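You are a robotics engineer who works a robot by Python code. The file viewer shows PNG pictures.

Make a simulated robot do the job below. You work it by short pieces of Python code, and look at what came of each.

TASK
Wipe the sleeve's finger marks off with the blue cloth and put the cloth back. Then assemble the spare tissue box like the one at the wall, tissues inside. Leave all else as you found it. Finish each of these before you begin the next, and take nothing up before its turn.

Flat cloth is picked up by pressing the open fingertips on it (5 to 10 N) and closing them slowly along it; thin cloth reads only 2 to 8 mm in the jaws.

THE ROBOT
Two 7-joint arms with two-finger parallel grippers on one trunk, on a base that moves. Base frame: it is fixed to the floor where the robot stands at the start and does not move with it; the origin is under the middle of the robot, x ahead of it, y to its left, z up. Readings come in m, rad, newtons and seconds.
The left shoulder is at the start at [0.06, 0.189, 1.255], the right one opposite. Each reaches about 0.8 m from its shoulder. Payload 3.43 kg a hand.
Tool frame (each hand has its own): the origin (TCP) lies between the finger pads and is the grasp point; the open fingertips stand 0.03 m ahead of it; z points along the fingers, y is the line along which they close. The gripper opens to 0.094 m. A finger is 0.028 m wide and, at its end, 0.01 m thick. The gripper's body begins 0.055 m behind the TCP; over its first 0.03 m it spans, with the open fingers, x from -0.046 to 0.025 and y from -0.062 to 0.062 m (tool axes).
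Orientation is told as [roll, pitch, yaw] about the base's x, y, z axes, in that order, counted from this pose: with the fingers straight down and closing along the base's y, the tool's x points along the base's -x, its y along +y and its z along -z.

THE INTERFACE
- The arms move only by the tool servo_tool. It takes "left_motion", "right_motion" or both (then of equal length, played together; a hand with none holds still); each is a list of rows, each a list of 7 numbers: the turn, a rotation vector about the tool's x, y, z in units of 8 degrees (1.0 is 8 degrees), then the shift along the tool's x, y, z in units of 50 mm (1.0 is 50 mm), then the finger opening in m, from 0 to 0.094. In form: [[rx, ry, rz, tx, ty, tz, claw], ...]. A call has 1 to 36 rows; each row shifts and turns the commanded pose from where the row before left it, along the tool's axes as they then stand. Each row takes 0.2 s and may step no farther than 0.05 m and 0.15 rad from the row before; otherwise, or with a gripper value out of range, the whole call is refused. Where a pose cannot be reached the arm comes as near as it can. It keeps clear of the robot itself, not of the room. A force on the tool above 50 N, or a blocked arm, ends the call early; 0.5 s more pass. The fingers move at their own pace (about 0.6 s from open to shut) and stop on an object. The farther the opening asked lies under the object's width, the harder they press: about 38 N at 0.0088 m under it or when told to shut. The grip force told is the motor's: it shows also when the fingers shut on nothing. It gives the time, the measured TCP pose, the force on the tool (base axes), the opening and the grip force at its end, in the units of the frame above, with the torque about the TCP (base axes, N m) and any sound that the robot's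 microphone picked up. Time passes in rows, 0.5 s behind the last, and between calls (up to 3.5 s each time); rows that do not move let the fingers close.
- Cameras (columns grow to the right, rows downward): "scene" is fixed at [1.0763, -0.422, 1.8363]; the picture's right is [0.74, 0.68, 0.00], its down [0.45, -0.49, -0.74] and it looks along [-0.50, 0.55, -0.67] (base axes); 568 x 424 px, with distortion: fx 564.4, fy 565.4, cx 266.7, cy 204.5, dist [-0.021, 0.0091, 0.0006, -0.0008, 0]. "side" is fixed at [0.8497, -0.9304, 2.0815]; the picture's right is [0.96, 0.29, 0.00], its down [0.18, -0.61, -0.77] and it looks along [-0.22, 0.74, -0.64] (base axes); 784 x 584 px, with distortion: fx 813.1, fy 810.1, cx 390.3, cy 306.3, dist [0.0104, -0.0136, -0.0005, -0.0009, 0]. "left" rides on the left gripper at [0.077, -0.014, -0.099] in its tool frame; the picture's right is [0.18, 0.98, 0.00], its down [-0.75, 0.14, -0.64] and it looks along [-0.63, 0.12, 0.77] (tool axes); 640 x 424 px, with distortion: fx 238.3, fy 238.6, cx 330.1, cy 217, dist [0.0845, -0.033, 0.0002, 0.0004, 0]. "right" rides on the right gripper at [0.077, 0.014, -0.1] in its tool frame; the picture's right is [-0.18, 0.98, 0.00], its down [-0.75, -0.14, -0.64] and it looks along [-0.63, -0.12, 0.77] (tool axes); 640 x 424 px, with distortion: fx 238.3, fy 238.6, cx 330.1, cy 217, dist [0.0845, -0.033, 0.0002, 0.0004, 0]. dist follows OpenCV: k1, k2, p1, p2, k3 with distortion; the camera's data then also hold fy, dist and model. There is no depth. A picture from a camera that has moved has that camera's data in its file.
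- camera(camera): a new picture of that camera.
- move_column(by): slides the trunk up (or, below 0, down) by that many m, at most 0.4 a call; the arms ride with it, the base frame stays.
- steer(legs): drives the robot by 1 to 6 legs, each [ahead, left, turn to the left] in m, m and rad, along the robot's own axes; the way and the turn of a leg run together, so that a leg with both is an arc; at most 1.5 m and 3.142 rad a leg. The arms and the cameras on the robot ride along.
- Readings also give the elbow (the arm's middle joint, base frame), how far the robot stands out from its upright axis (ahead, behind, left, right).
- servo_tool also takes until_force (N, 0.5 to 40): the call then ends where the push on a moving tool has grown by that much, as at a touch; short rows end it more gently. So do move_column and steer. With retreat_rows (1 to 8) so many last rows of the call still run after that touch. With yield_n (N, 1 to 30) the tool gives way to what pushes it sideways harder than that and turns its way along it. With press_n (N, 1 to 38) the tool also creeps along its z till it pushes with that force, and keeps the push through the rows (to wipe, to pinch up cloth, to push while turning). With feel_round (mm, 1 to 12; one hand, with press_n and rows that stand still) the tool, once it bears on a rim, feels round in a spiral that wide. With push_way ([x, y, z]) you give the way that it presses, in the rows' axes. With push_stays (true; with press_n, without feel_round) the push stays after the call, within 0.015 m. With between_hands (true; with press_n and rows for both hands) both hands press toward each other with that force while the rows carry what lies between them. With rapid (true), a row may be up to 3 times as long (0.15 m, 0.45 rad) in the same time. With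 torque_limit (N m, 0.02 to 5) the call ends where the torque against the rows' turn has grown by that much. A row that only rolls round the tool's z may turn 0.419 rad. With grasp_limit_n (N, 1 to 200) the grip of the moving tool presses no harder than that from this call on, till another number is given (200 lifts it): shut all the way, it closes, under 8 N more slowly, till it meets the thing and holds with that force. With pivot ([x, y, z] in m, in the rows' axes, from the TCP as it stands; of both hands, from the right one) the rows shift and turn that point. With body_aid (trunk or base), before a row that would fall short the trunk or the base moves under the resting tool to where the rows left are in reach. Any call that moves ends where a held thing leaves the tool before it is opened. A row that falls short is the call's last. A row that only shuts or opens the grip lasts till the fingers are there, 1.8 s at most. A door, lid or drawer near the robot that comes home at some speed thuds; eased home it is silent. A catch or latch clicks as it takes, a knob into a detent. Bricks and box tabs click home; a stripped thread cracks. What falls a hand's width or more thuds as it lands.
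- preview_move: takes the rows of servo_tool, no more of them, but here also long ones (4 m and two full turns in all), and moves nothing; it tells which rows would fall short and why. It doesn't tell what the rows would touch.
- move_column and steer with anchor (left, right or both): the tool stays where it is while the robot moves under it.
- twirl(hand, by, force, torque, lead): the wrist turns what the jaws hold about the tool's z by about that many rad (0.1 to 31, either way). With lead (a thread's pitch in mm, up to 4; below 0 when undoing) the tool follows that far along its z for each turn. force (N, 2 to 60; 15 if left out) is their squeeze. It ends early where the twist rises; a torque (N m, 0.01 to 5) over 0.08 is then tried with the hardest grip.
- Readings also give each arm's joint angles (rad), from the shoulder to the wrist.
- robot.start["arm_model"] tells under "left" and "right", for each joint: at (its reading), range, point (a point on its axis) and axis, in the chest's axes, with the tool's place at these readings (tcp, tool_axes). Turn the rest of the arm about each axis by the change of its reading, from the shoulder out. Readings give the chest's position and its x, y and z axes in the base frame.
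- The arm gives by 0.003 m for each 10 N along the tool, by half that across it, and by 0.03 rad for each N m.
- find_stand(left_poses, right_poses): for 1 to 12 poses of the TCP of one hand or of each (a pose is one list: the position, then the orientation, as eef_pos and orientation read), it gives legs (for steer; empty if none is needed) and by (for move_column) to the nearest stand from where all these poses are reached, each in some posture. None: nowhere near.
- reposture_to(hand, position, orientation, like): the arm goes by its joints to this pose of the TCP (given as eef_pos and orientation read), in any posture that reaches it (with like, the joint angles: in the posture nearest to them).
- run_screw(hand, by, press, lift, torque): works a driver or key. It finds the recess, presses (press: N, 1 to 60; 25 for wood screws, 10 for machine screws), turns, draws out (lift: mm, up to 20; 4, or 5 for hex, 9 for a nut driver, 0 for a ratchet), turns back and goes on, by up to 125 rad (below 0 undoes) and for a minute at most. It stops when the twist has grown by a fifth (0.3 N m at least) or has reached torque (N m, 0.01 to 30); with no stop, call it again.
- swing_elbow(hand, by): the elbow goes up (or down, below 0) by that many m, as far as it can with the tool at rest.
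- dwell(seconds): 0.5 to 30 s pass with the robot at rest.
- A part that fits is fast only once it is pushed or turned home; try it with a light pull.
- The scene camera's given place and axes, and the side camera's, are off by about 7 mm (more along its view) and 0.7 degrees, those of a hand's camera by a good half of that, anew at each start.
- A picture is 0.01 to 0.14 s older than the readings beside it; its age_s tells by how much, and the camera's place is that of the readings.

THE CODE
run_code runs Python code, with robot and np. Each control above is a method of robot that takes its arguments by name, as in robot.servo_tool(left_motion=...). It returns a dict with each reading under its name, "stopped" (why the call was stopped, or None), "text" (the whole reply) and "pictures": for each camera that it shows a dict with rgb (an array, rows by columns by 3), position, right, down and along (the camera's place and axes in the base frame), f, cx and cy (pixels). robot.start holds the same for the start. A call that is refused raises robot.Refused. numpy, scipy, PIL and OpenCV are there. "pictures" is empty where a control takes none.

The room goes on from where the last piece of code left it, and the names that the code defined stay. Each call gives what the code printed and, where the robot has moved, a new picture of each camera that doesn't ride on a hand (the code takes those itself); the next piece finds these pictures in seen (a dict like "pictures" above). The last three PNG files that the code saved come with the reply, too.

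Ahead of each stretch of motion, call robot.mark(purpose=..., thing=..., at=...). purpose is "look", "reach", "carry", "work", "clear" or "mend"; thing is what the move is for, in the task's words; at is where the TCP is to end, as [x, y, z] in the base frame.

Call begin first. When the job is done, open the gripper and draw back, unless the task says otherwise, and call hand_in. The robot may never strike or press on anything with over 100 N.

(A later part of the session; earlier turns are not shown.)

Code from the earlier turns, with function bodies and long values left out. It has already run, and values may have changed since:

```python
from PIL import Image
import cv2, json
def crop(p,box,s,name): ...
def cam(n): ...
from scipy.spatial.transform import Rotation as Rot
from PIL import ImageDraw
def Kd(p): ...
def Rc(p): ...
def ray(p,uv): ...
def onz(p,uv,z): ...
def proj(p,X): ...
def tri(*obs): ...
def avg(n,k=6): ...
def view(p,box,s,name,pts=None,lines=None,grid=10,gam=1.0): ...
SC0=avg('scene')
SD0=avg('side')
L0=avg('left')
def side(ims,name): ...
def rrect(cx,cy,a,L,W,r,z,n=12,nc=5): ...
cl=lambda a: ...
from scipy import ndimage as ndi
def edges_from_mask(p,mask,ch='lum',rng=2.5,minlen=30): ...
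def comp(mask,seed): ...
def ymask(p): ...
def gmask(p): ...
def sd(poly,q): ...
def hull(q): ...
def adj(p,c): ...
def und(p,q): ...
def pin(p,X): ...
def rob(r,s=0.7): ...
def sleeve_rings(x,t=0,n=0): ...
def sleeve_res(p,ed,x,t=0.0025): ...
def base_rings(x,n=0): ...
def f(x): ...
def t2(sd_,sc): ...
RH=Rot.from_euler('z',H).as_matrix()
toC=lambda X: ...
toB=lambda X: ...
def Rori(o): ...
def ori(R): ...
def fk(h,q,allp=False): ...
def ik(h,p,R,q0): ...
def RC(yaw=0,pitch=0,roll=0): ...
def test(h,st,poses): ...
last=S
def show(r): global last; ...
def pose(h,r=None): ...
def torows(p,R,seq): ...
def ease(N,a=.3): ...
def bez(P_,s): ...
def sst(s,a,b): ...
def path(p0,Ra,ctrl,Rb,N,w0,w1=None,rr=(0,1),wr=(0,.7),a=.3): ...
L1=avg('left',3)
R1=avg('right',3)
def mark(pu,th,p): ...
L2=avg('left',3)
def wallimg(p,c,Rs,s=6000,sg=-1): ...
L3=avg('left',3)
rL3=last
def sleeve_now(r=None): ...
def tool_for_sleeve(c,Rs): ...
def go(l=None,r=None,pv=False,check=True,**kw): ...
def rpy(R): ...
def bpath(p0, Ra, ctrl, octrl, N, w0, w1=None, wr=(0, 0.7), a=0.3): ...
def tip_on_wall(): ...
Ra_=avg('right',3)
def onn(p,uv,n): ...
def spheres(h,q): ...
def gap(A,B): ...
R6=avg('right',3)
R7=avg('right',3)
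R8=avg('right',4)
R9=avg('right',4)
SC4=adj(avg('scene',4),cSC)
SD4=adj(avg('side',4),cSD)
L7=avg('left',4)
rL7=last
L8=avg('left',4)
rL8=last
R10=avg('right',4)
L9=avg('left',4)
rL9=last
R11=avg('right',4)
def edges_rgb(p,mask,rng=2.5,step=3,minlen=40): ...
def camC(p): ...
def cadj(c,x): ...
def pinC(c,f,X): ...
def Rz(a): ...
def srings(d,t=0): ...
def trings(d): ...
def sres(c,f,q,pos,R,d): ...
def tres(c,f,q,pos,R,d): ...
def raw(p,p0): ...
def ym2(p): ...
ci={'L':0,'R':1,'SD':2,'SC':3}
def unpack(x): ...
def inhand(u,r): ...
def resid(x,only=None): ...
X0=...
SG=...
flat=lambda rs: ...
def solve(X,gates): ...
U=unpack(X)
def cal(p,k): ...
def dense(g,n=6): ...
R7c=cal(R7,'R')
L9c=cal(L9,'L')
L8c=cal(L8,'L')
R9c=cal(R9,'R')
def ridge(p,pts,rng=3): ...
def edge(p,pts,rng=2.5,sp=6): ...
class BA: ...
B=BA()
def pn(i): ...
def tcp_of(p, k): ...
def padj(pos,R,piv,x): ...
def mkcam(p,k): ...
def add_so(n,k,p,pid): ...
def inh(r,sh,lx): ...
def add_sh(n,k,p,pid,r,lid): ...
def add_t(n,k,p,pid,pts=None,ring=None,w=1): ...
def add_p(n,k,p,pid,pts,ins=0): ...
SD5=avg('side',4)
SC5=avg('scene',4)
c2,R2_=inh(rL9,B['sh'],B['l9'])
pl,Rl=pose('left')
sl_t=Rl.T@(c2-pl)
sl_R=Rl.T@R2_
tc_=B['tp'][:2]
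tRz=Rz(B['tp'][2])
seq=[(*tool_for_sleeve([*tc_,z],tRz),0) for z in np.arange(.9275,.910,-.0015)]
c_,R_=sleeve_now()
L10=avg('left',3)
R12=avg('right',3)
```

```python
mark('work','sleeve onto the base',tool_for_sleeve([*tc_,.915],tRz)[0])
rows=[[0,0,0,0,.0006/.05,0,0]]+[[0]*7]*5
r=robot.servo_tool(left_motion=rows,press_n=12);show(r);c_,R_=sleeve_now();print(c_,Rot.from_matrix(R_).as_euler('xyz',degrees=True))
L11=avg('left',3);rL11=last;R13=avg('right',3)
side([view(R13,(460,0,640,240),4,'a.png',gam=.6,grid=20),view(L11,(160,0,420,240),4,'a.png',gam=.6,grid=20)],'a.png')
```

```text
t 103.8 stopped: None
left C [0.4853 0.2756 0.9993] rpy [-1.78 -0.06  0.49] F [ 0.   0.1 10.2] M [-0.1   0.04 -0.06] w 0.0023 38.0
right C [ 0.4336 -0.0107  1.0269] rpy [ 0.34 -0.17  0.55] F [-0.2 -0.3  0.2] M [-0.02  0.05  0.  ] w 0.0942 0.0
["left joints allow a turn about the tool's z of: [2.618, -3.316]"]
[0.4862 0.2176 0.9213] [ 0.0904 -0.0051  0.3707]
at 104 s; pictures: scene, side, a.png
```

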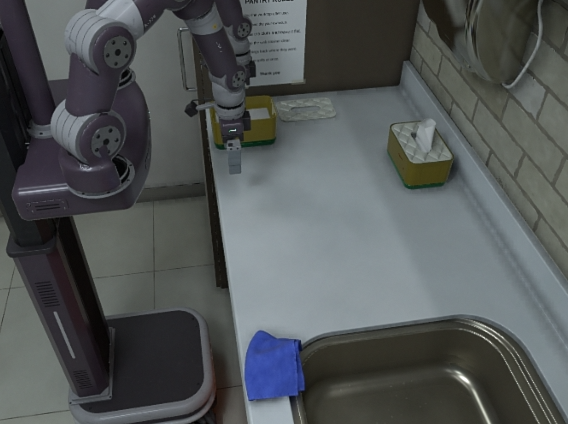

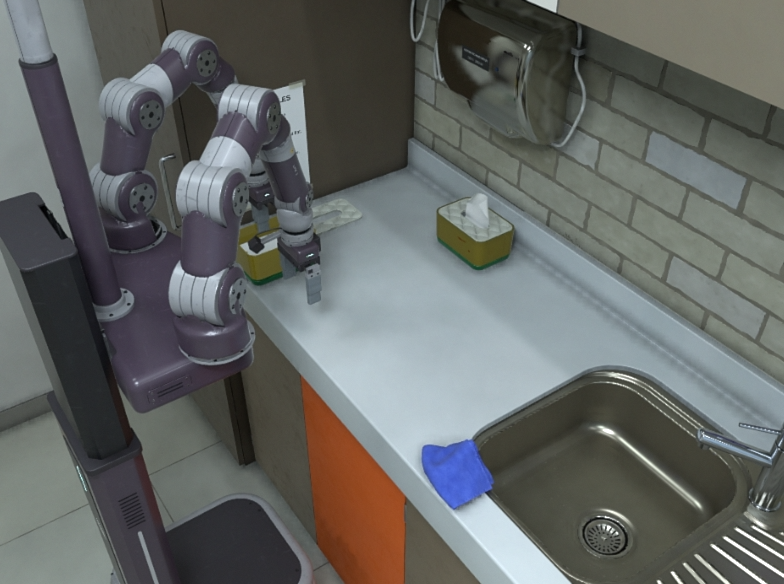

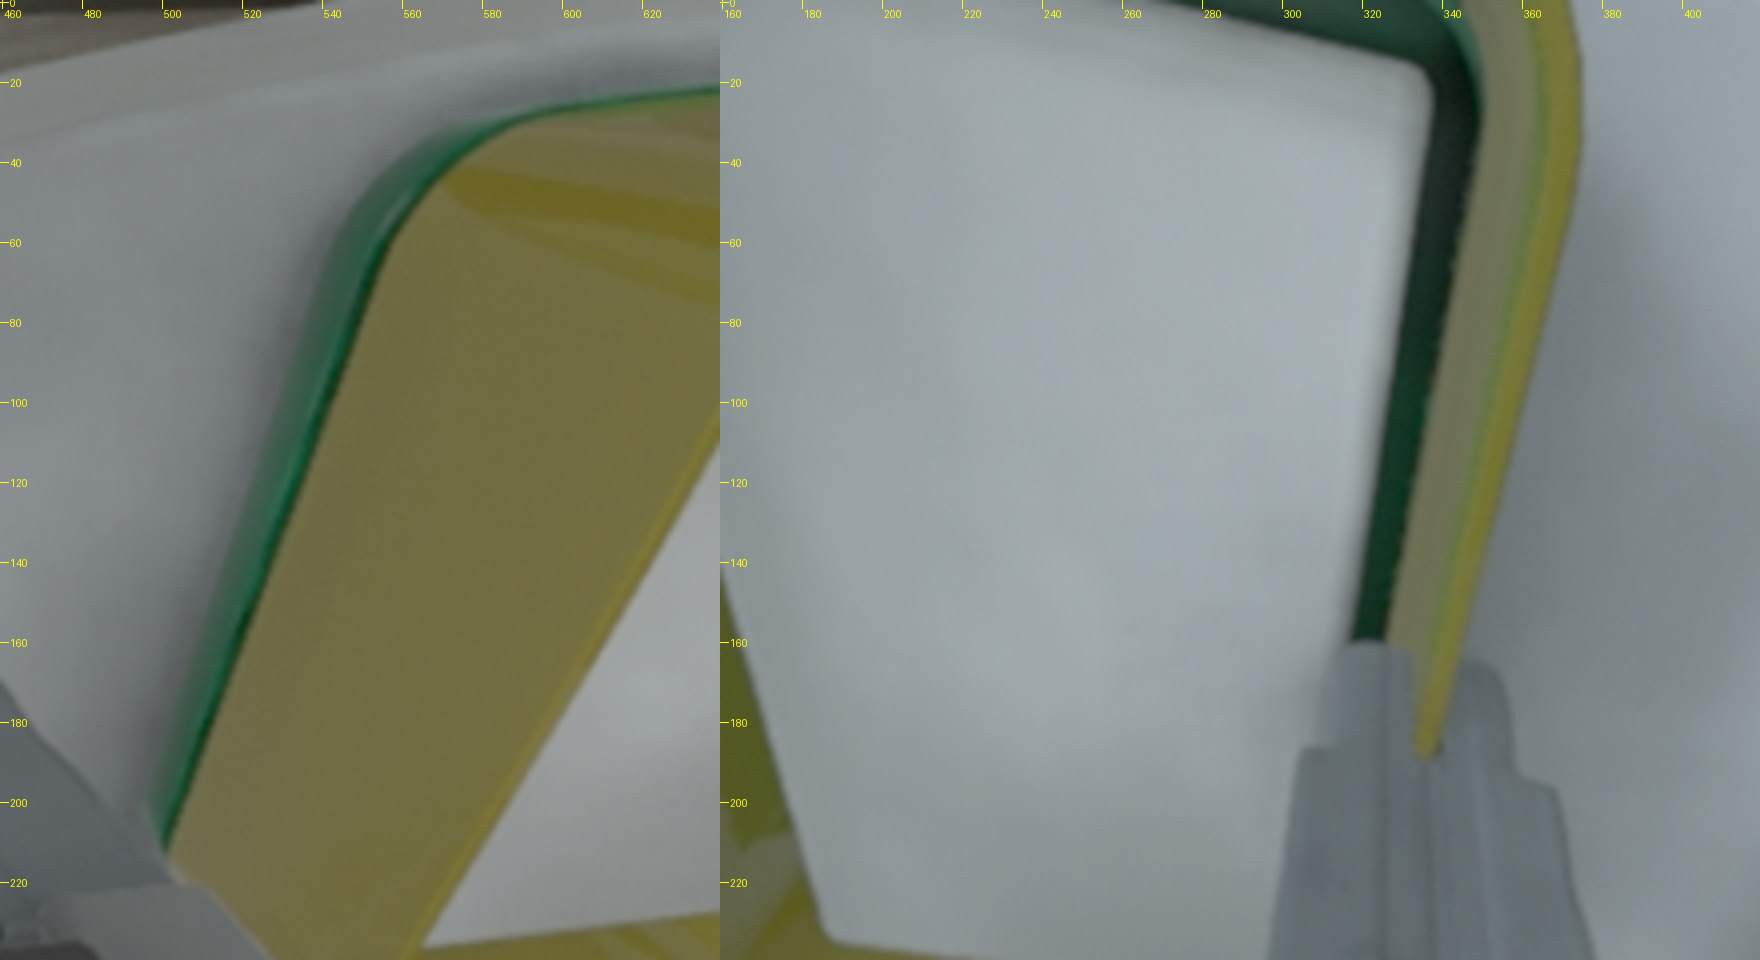

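```python
add_sh('R13','R',R13,'r9',rL11,'l11')
def camobj(p,k,pid):
    c=mkcam(p,k)(B[k],B[pid] if pid in B.ix else np.zeros(6));q=dict(p);q['position']=toB(c[0]);q['right'],q['down'],q['along']=(RH@c[1]).T;return q
add_p('L11','L',L11,'l11',np.r_[edge(L11,[(337.8,28),(326.5,100),(317.2,158)]),edge(L11,[(192,235.8),(280,248)],3),edge(L11,[(160,146),(184,228)]),edge(L11,[(280,2.5),(331,14.5)])]))
B.solve([4,2,1.5,1.5]);B.rep()
c2,R2_=inh(rL11,B['sh'],B['l11']);print('sleeve now',c2,Rot.from_matrix(R2_).as_euler('xyz',degrees=True),'tray',B['tp'][:2],np.degrees(B['tp'][2]),B['td'],B['sd'],B['zc'])
Lx=avg('left',8)
a=view(Lx,(305,0,380,80),11,'a.png',gam=.35,grid=10);b=view(Lx,(305,80,365,165),11,'a.png',gam=.35,grid=10);side([a,b],'a.png')
print(Lx['rgb'][100,322:345,1]);print(Lx['rgb'][100,322:345,0])
```

```text
Traceback (most recent call last):
  File "code50", line 5
    add_p('L11','L',L11,'l11',np.r_[edge(L11,[(337.8,28),(326.5,100),(317.2,158)]),edge(L11,[(192,235.8),(280,248)],3),edge(L11,[(160,146),(184,228)]),edge(L11,[(280,2.5),(331,14.5)])]))
                                                                                                                                                                                         ^
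SyntaxError: unmatched ')'
at 104 s; pictures: none, as the robot has not moved
```

```python
add_sh('R13','R',R13,'r9',rL11,'l11')
def camobj(p,k,pid):
    c=mkcam(p,k)(B[k],B[pid] if pid in B.ix else np.zeros(6));q=dict(p);q['position']=toB(c[0]);q['right'],q['down'],q['along']=(RH@c[1]).T;return q
e_=np.r_[edge(L11,[(337.8,28),(326.5,100),(317.2,158)]),edge(L11,[(192,235.8),(280,248)],3),edge(L11,[(160,146),(184,228)]),edge(L11,[(280,2.5),(331,14.5)])]
add_p('L11','L',L11,'l11',e_)
B.solve([4,2,1.5,1.5])
c2,R2_=inh(rL11,B['sh'],B['l11']);print('sleeve now',c2,Rot.from_matrix(R2_).as_euler('xyz',degrees=True),'tray',B['tp'][:2],np.degrees(B['tp'][2]),B['td'],B['sd'],B['zc'])
Lx=avg('left',8)
a=view(Lx,(305,0,380,80),11,'a.png',gam=.35,grid=10);b=view(Lx,(305,80,365,165),11,'a.png',gam=.35,grid=10);side([a,b],'a.png')
print(Lx['rgb'][100,322:345,1]);print(Lx['rgb'][100,322:345,0])
```

```text
sleeve now [0.487  0.2176 0.9218] [0.0071 0.3809 0.3802] tray [0.4864 0.2179] 0.4586593541361751 [0.1737 0.115  0.0213 0.0137 0.0208 0.0029 0.004 ] [0.18   0.1205 0.023  0.0706 0.0025 0.0023] [0.9013]
[110  99  88  73  51  29  20  20  20  19  18  17  17  20  30  41  52  61  64  64  63  63  63]
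[100  90  79  65  42  18   6   4   5   4   3   3   2   4  14  28  43  56  62  62  62  61  60]
at 104 s; pictures: a.png
```

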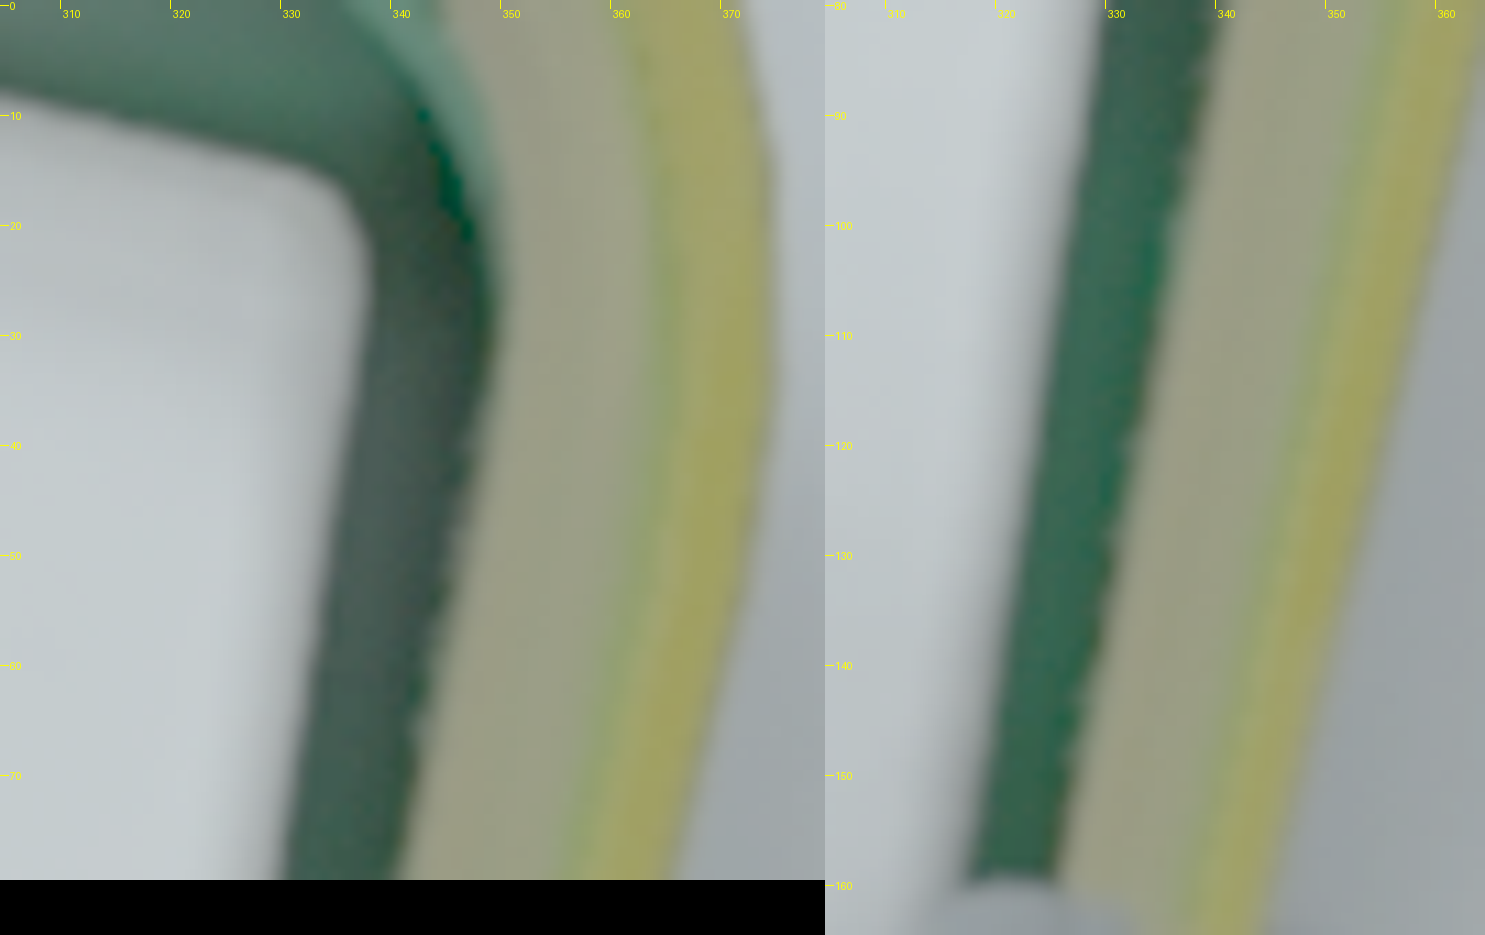

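```python
Lxc=camobj(Lx,'L','l11')
def planeimg(p,z,box,s,gam=.5):
    N_,U_=np.meshgrid(np.arange(box[0],box[1],1/s),np.arange(box[3],box[2],-1/s))
    q=proj(p,toB(np.stack([N_,U_,N_*0+z],-1).reshape(-1,3))).reshape(*N_.shape,2).astype(np.float32)
    a=cv2.remap(p['rgb'],q[...,0],q[...,1],cv2.INTER_CUBIC);im=Image.fromarray((255*(a/255.)**gam).astype(np.uint8))
    return im,(lambda P_:[((x[0]-box[0])*s,(box[3]-x[1])*s) for x in P_])
im,Tf=planeimg(Lxc,.922,(.395,.475,.255,.285),16000,.35);d=ImageDraw.Draw(im)
L_,W_,r_,hs,hl,ib,il=B['td']
for i,c in[(il+.0018,'red'),(il,'orange')]:d.line(Tf(cl(rrect(*B['tp'],L_-2*i,W_-2*i,r_-i,0,0,12))),fill=c)
d.line(Tf(cl(srings(B['sd'],B['sd'][5])[0]@R2_.T+c2)),fill='blue');im.save('a.png')
ims=[]
for p,pid in[(R7,'r7'),(R10,'r9')]:
    im,Tf=planeimg(camobj(p,'R',pid),.922,(.39,.44,.15,.225),12000,.5);d=ImageDraw.Draw(im)
    for i,c in[(il+.0018,'red'),(il,'orange')]:d.line(Tf(cl(rrect(*B['tp'],L_-2*i,W_-2*i,r_-i,0,0,12))),fill=c)
    ims.append(im)
im,Tf=planeimg(camobj(R13,'R','r9'),.922,(.39,.44,.15,.225),12000,.5);d=ImageDraw.Draw(im)
for i,c in[(il+.0018,'red'),(il,'orange')]:d.line(Tf(cl(rrect(*B['tp'],L_-2*i,W_-2*i,r_-i,0,0,12))),fill=c)
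d.line(Tf(cl(srings(B['sd'])[0]@R2_.T+c2)),fill='blue');side(ims+[im],'b.png')
```

```text
at 104 s; pictures: a.png, b.png
```

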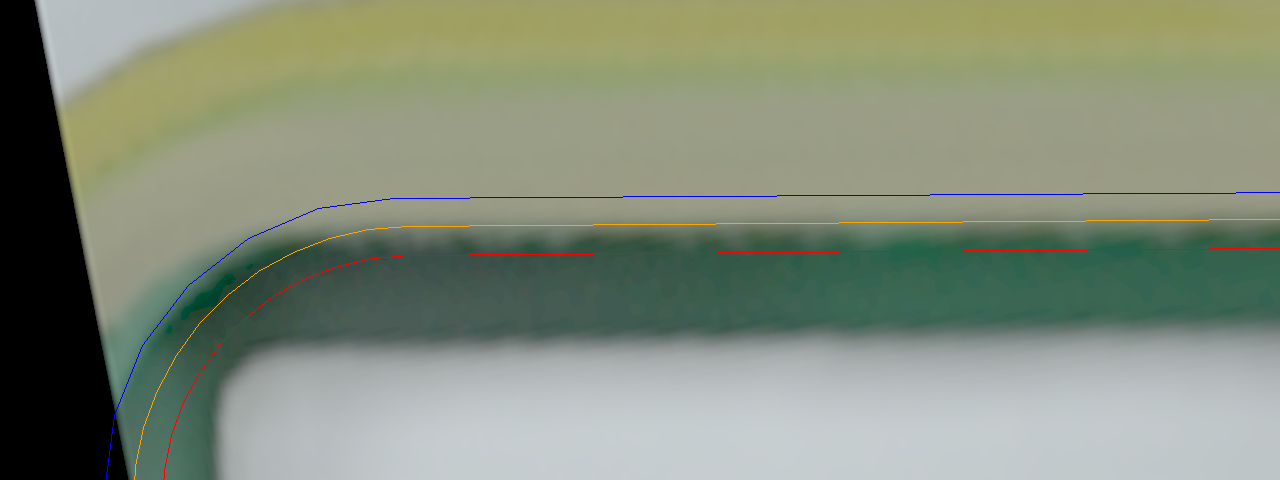

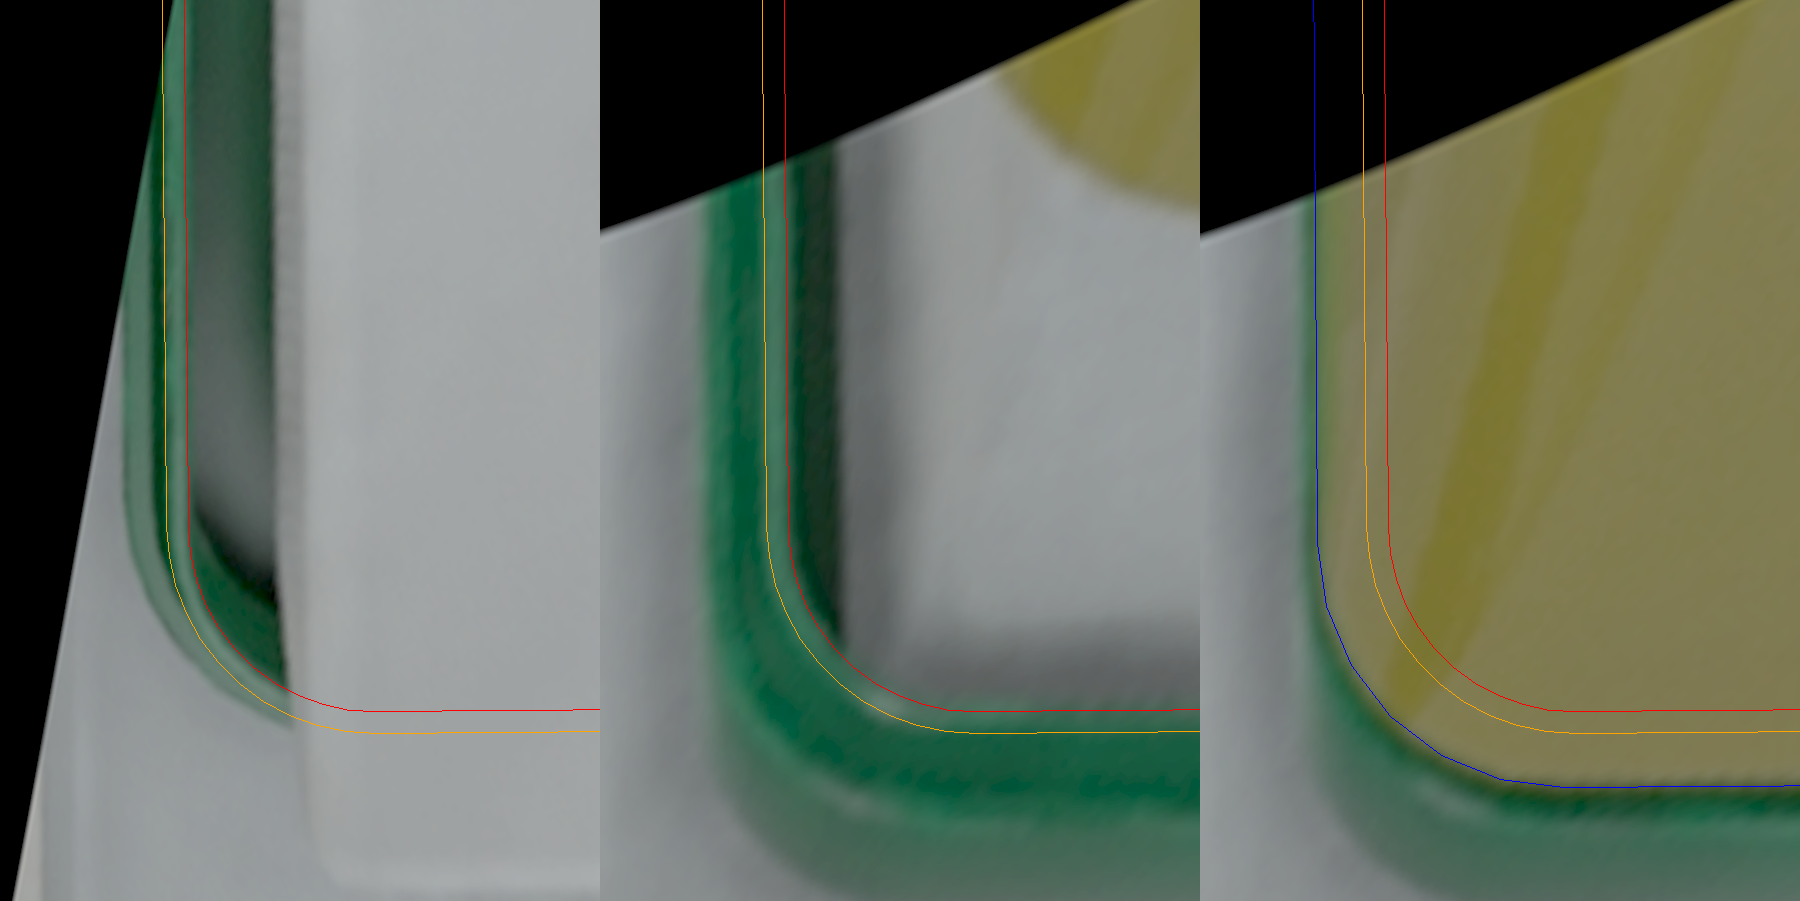

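```python
rows=[[0]*7]*2+[[0,0,0,-.0001/.05,.0005/.05,0,0]]*5+[[0]*7]*4
r=robot.servo_tool(left_motion=rows,press_n=3);show(r);c_,R_=sleeve_now();print(c_,Rot.from_matrix(R_).as_euler('xyz',degrees=True))
L12=avg('left',3);rL12=last;R14=avg('right',3)
side([view(R14,(460,0,640,240),4,'a.png',gam=.6,grid=20),view(L12,(280,0,400,170),5.6,'a.png',gam=.4,grid=20)],'a.png')
```

```text
t 106.2 stopped: None
left C [0.4856 0.2771 0.9945] rpy [-2.01  0.    0.49] F [ 0.1 -0.9  0.8] M [-0.06 -0.06  0.04] w 0.0023 37.4
right C [ 0.4335 -0.0108  1.0266] rpy [ 0.34 -0.17  0.55] F [ 0.   0.  -0.3] M [-0.01  0.03 -0.02] w 0.0942 0.1
["left joints allow a turn about the tool's z of: [2.443, -3.316]"]
[0.4865 0.2188 0.9167] [-0.1389  0.0517  0.3705]
at 106 s; pictures: scene, side, a.png
```

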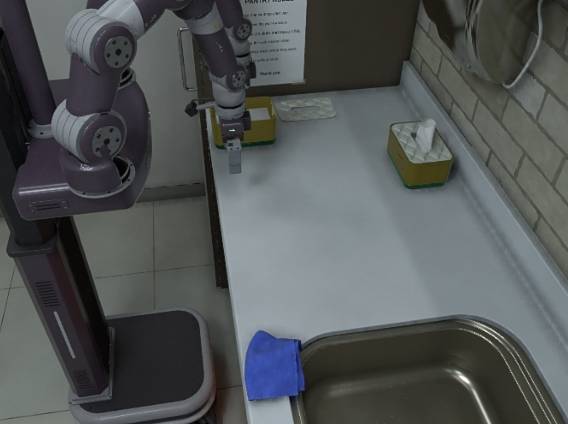

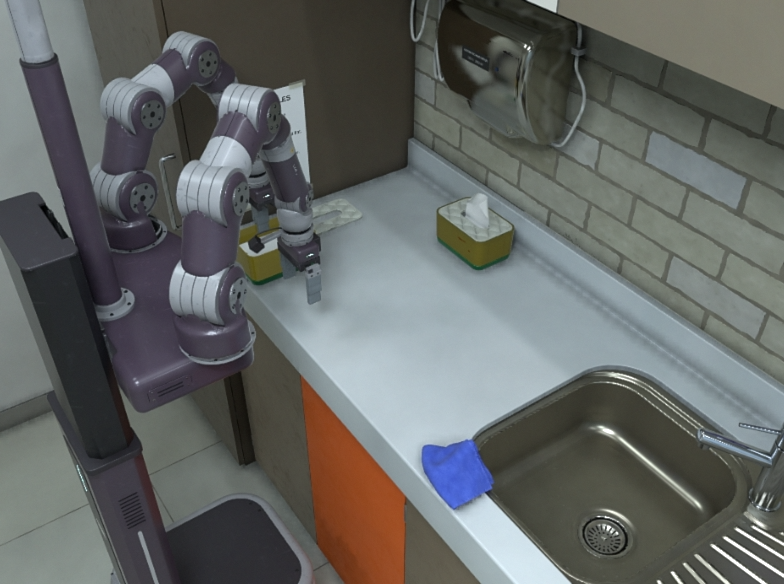

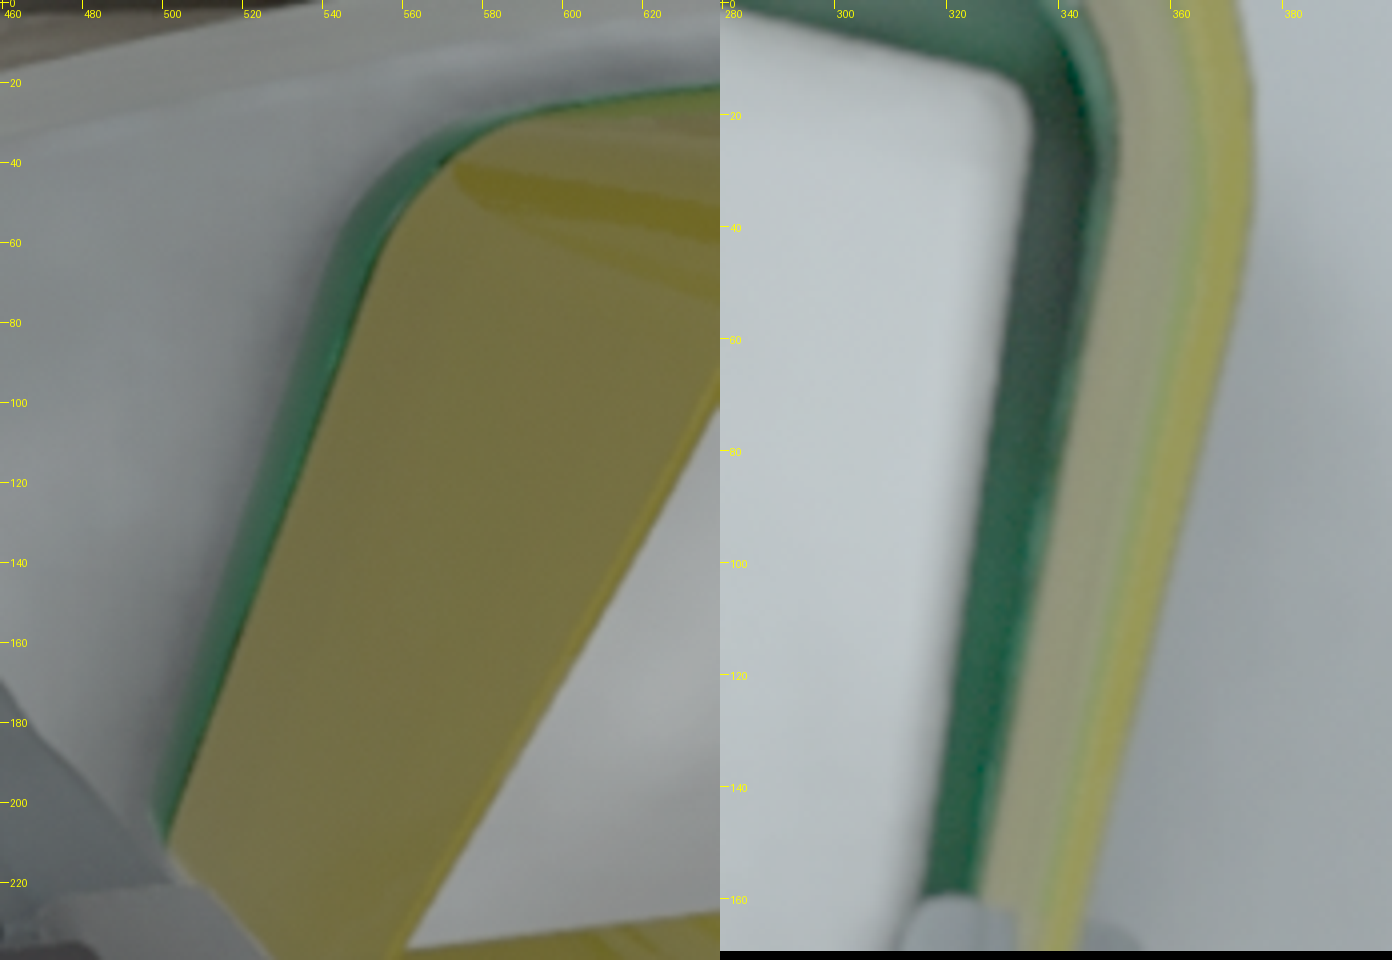

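```python
rows=[[-.25/8,0,0,0,0,0,0]]*4+[[0]*7]*4
r=robot.servo_tool(left_motion=rows,press_n=20,pivot=[0,0,.076]);show(r);c_,R_=sleeve_now();print(c_,Rot.from_matrix(R_).as_euler('xyz',degrees=True))
L13=avg('left',3);rL13=last;R15=avg('right',3)
side([view(R15,(460,0,640,240),4,'a.png',gam=.6,grid=20),view(L13,(280,0,400,170),5.6,'a.png',gam=.4,grid=20)],'a.png')
```

```text
t 108.0 stopped: None
left C [0.486  0.2797 0.993 ] rpy [-1.26  0.    0.44] F [-1.7  5.3 18.7] M [-0.39  0.26 -0.01] w 0.002 38.2
right C [ 0.4319 -0.0102  1.0266] rpy [ 0.34 -0.23  0.55] F [ 0.3 -0.2  0.3] M [ 0.02 -0.05 -0.01] w 0.0942 0.0
["left joints allow a turn about the tool's z of: [2.618, -3.316]", 'heard: snap']
[0.4869 0.2224 0.9144] [0.6059 0.0532 0.3138]
at 108 s; pictures: scene, side, a.png
```

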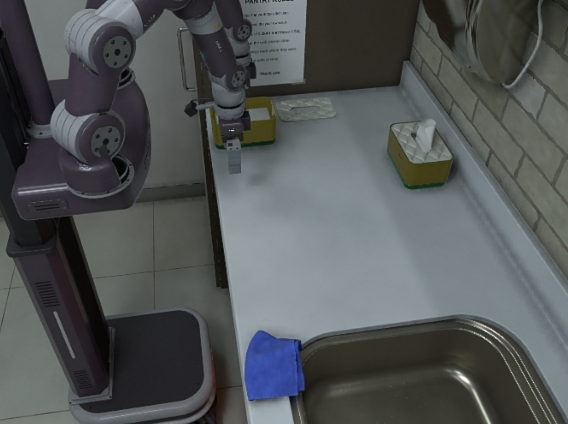

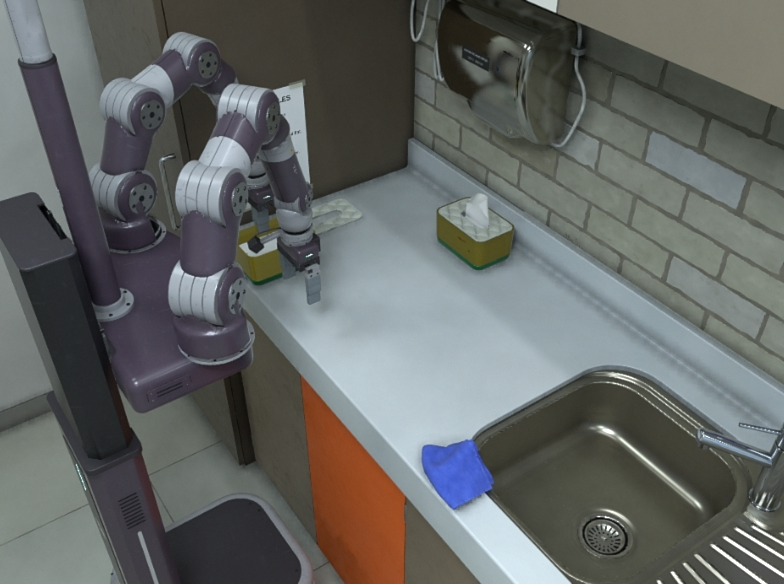

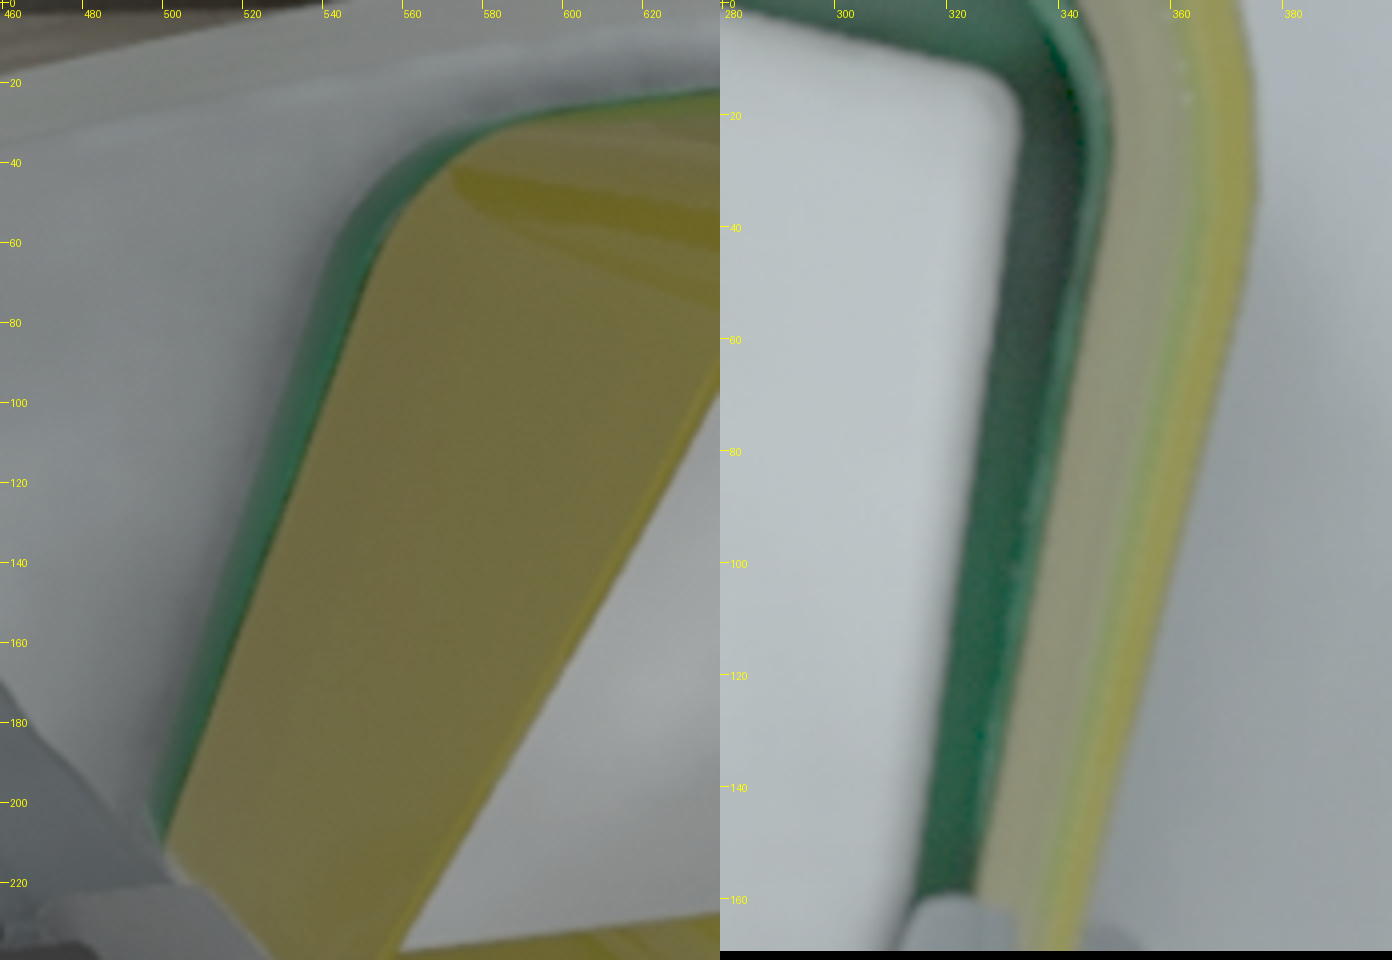

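```python
mark('work','sleeve on the base, light pull',pose('left')[0]+[0,0,.006])
rows=[[.25/8,0,0,0,0,-.0022/.05,0]]*4+[[0]*7]*2
r=robot.servo_tool(left_motion=rows,pivot=[0,0,.076]);show(r);c_,R_=sleeve_now();print(c_,Rot.from_matrix(R_).as_euler('xyz',degrees=True))
L14=avg('left',3);rL14=last;R16=avg('right',3)
side([view(R16,(460,0,640,240),4,'a.png',gam=.6,grid=20),view(L14,(280,0,400,170),5.6,'a.png',gam=.4,grid=20)],'a.png')
```

```text
t 109.3 stopped: None
left C [0.4851 0.278  0.9949] rpy [-1.55  0.    0.44] F [-0.7 -0.2 -1.3] M [ 0.07 -0.05  0.  ] w 0.0019 37.5
right C [ 0.4334 -0.01    1.0263] rpy [ 0.34 -0.17  0.55] F [-0.5  0.3 -0.3] M [0.02 0.   0.01] w 0.0942 0.0
["left joints allow a turn about the tool's z of: [2.443, -3.316]"]
[0.486  0.2203 0.9166] [0.3194 0.0526 0.3136]
at 109 s; pictures: scene, side, a.png
```

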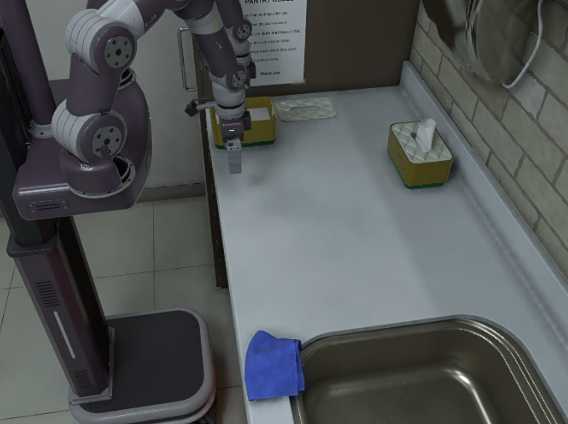

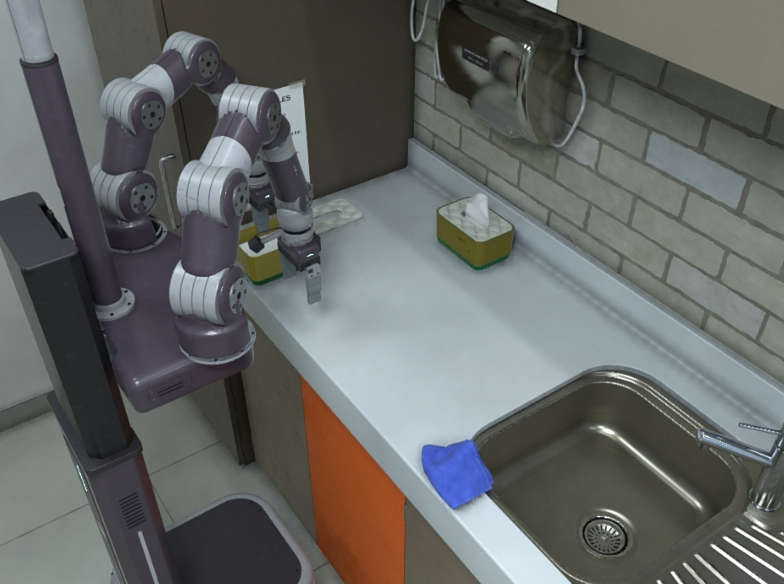

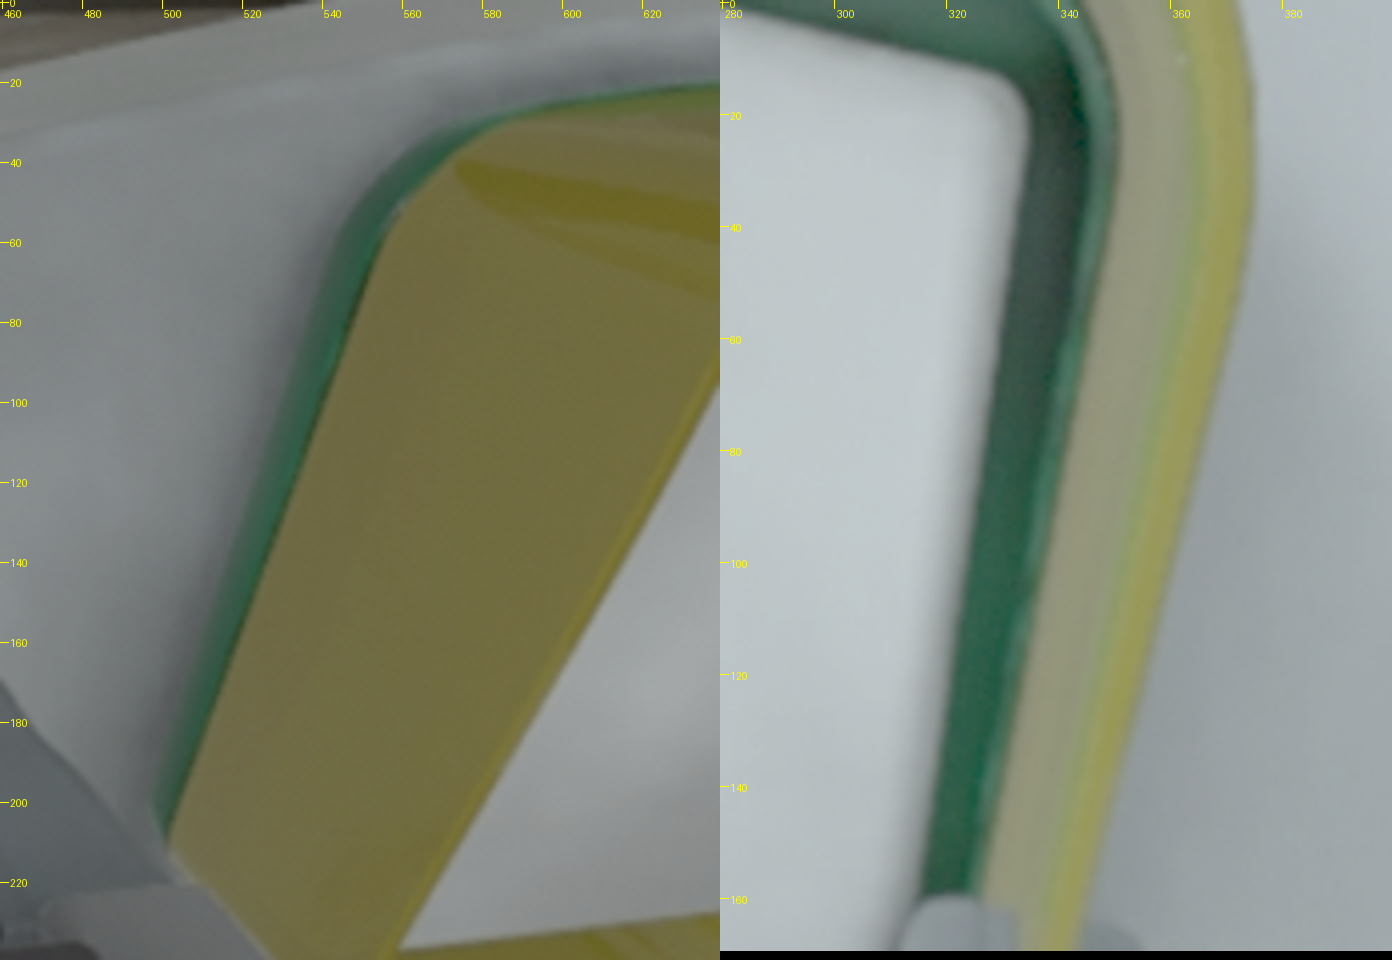

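```python
rows=[[0,0,0,0,0,-.0024/.05,0]]*3+[[0]*7]*3
r=robot.servo_tool(left_motion=rows);show(r);c_,R_=sleeve_now();print(c_,Rot.from_matrix(R_).as_euler('xyz',degrees=True))
L15=avg('left',3);rL15=last;R17=avg('right',3)
side([view(R17,(460,0,640,240),4,'a.png',gam=.6,grid=20),view(L15,(280,0,400,170),5.6,'a.png',gam=.4,grid=20)],'a.png')
```

```text
t 110.5 stopped: None
left C [0.4863 0.2779 0.9999] rpy [-1.38 -0.    0.55] F [ 0.1  0.6 -2.7] M [ 0.19 -0.01 -0.04] w 0.0019 38.2
right C [ 0.4334 -0.0099  1.0262] rpy [ 0.34 -0.17  0.55] F [-0.1  0.6 -0.4] M [0.01 0.03 0.03] w 0.0942 0.1
["left joints allow a turn about the tool's z of: [2.618, -3.316]"]
[0.4873 0.2205 0.9214] [0.4913 0.053  0.4283]
at 111 s; pictures: scene, side, a.png
```

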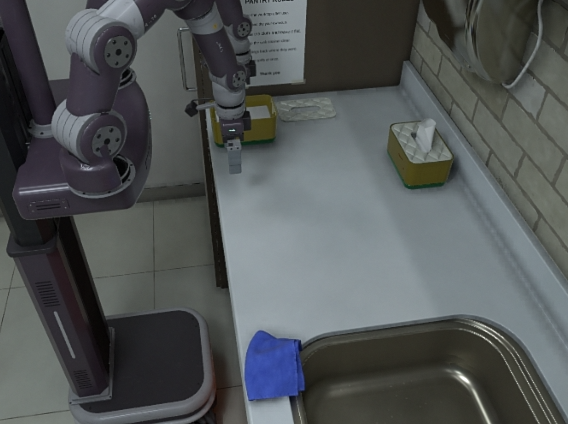

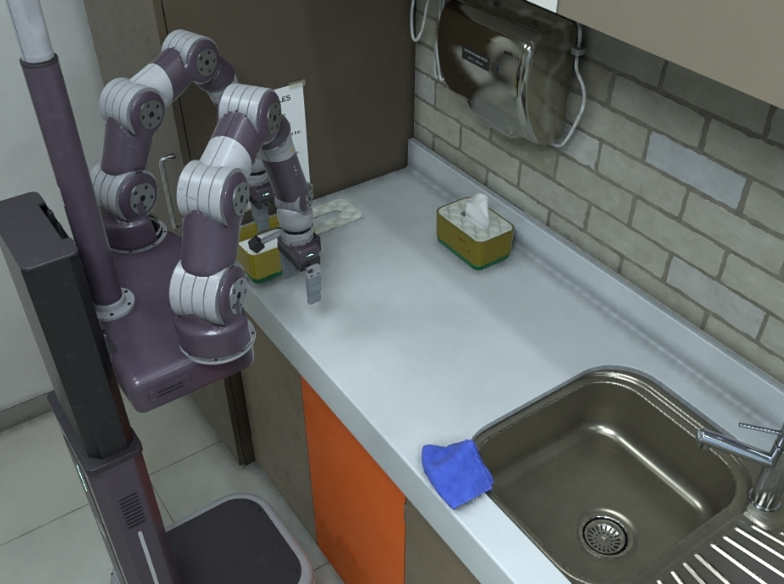

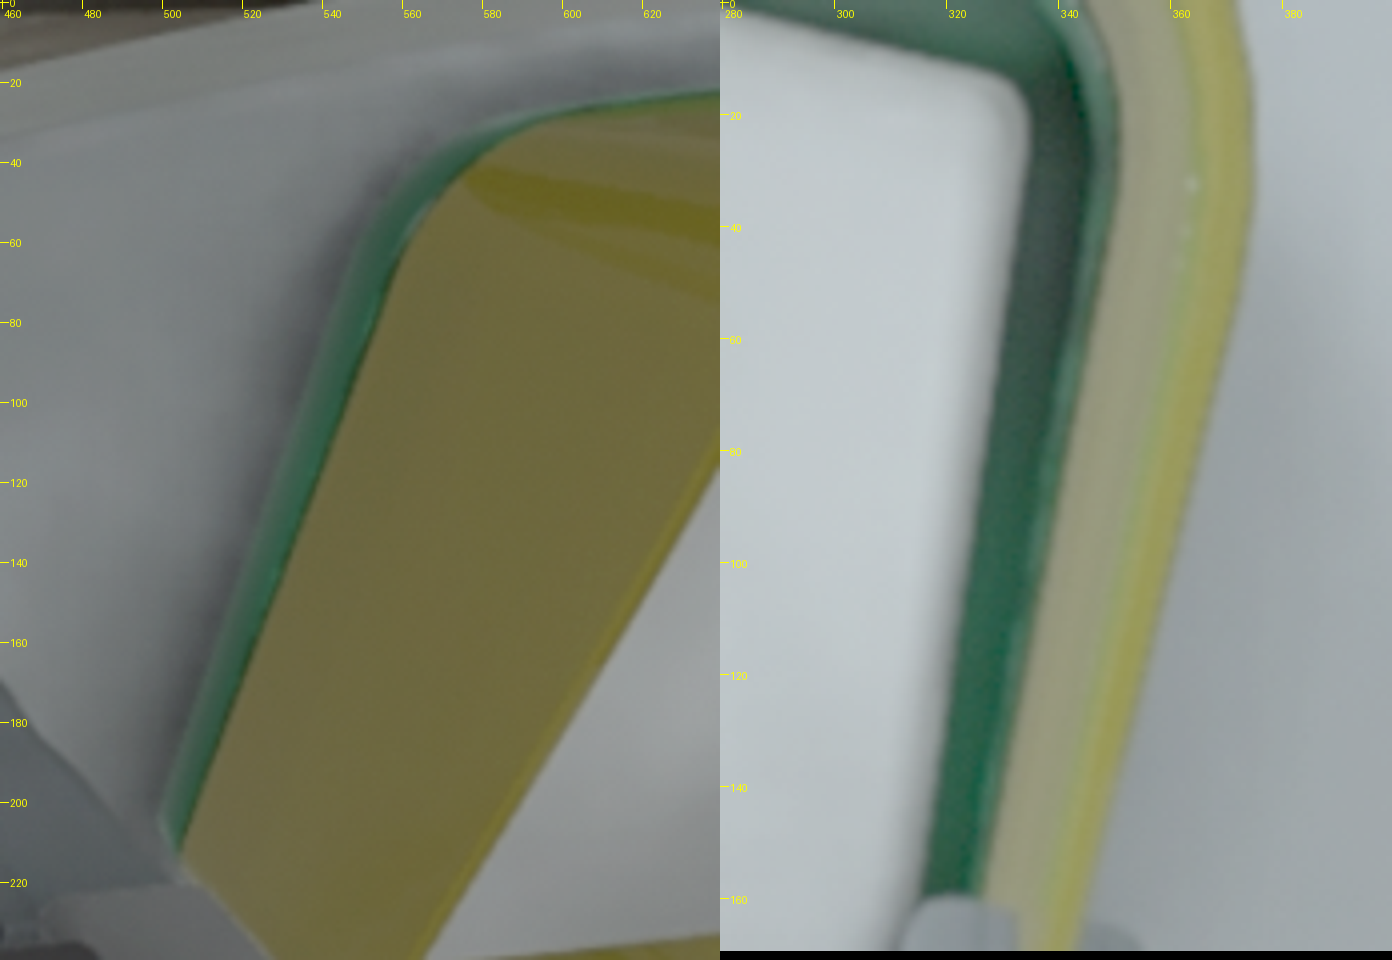

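```python
pl,Rl=pose('left')
Rd=RC(.5,0,-1.8)
mark('carry','sleeve and base',pl-[0,0,.006])
r=go(l=[(pl-[0,0,d],Rd,0) for d in np.arange(.0015,.0125,.0015)],until_force=4)
mark('clear','sleeve',pose('left')[0])
r=robot.servo_tool(left_motion=[[0]*6+[.016]]);show(r)
R18=avg('right',3);L16=avg('left',3);rL16=last
```

```text
left_motion 8 max step 0.0015 0.007
t 112.6 stopped: stopped in row 8 (left hand): the force on the tool changed by as much as was asked; the commanded pose now lies on the row's line, as far along as the tool got
left C [0.4854 0.2781 0.9945] rpy [-1.95 -0.06  0.49] F [0.1 0.5 0.5] M [-0.02 -0.15  0.  ] w 0.0019 37.6
right C [ 0.4334 -0.01    1.0261] rpy [ 0.34 -0.17  0.55] F [-0.2  0.6  0.9] M [ 0.01 -0.01  0.02] w 0.0942 0.0
["left joints allow a turn about the tool's z of: [2.443, -3.316]", "stopped in row 8 (left hand): the force on the tool changed by as much as was asked; the commanded pose now lies on the row's line, as far along as the tool got"]
t 113.2 stopped: None
left C [0.4853 0.2784 0.9943] rpy [-1.95 -0.06  0.49] F [-0.6 -0.4  0.6] M [0.   0.   0.01] w 0.0162 0.0
right C [ 0.4334 -0.0099  1.0261] rpy [ 0.34 -0.17  0.55] F [0.5 0.2 0.6] M [0. 0. 0.] w 0.0942 0.0
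["left joints allow a turn about the tool's z of: [2.443, -3.316]"]
at 113 s; pictures: scene, side
```

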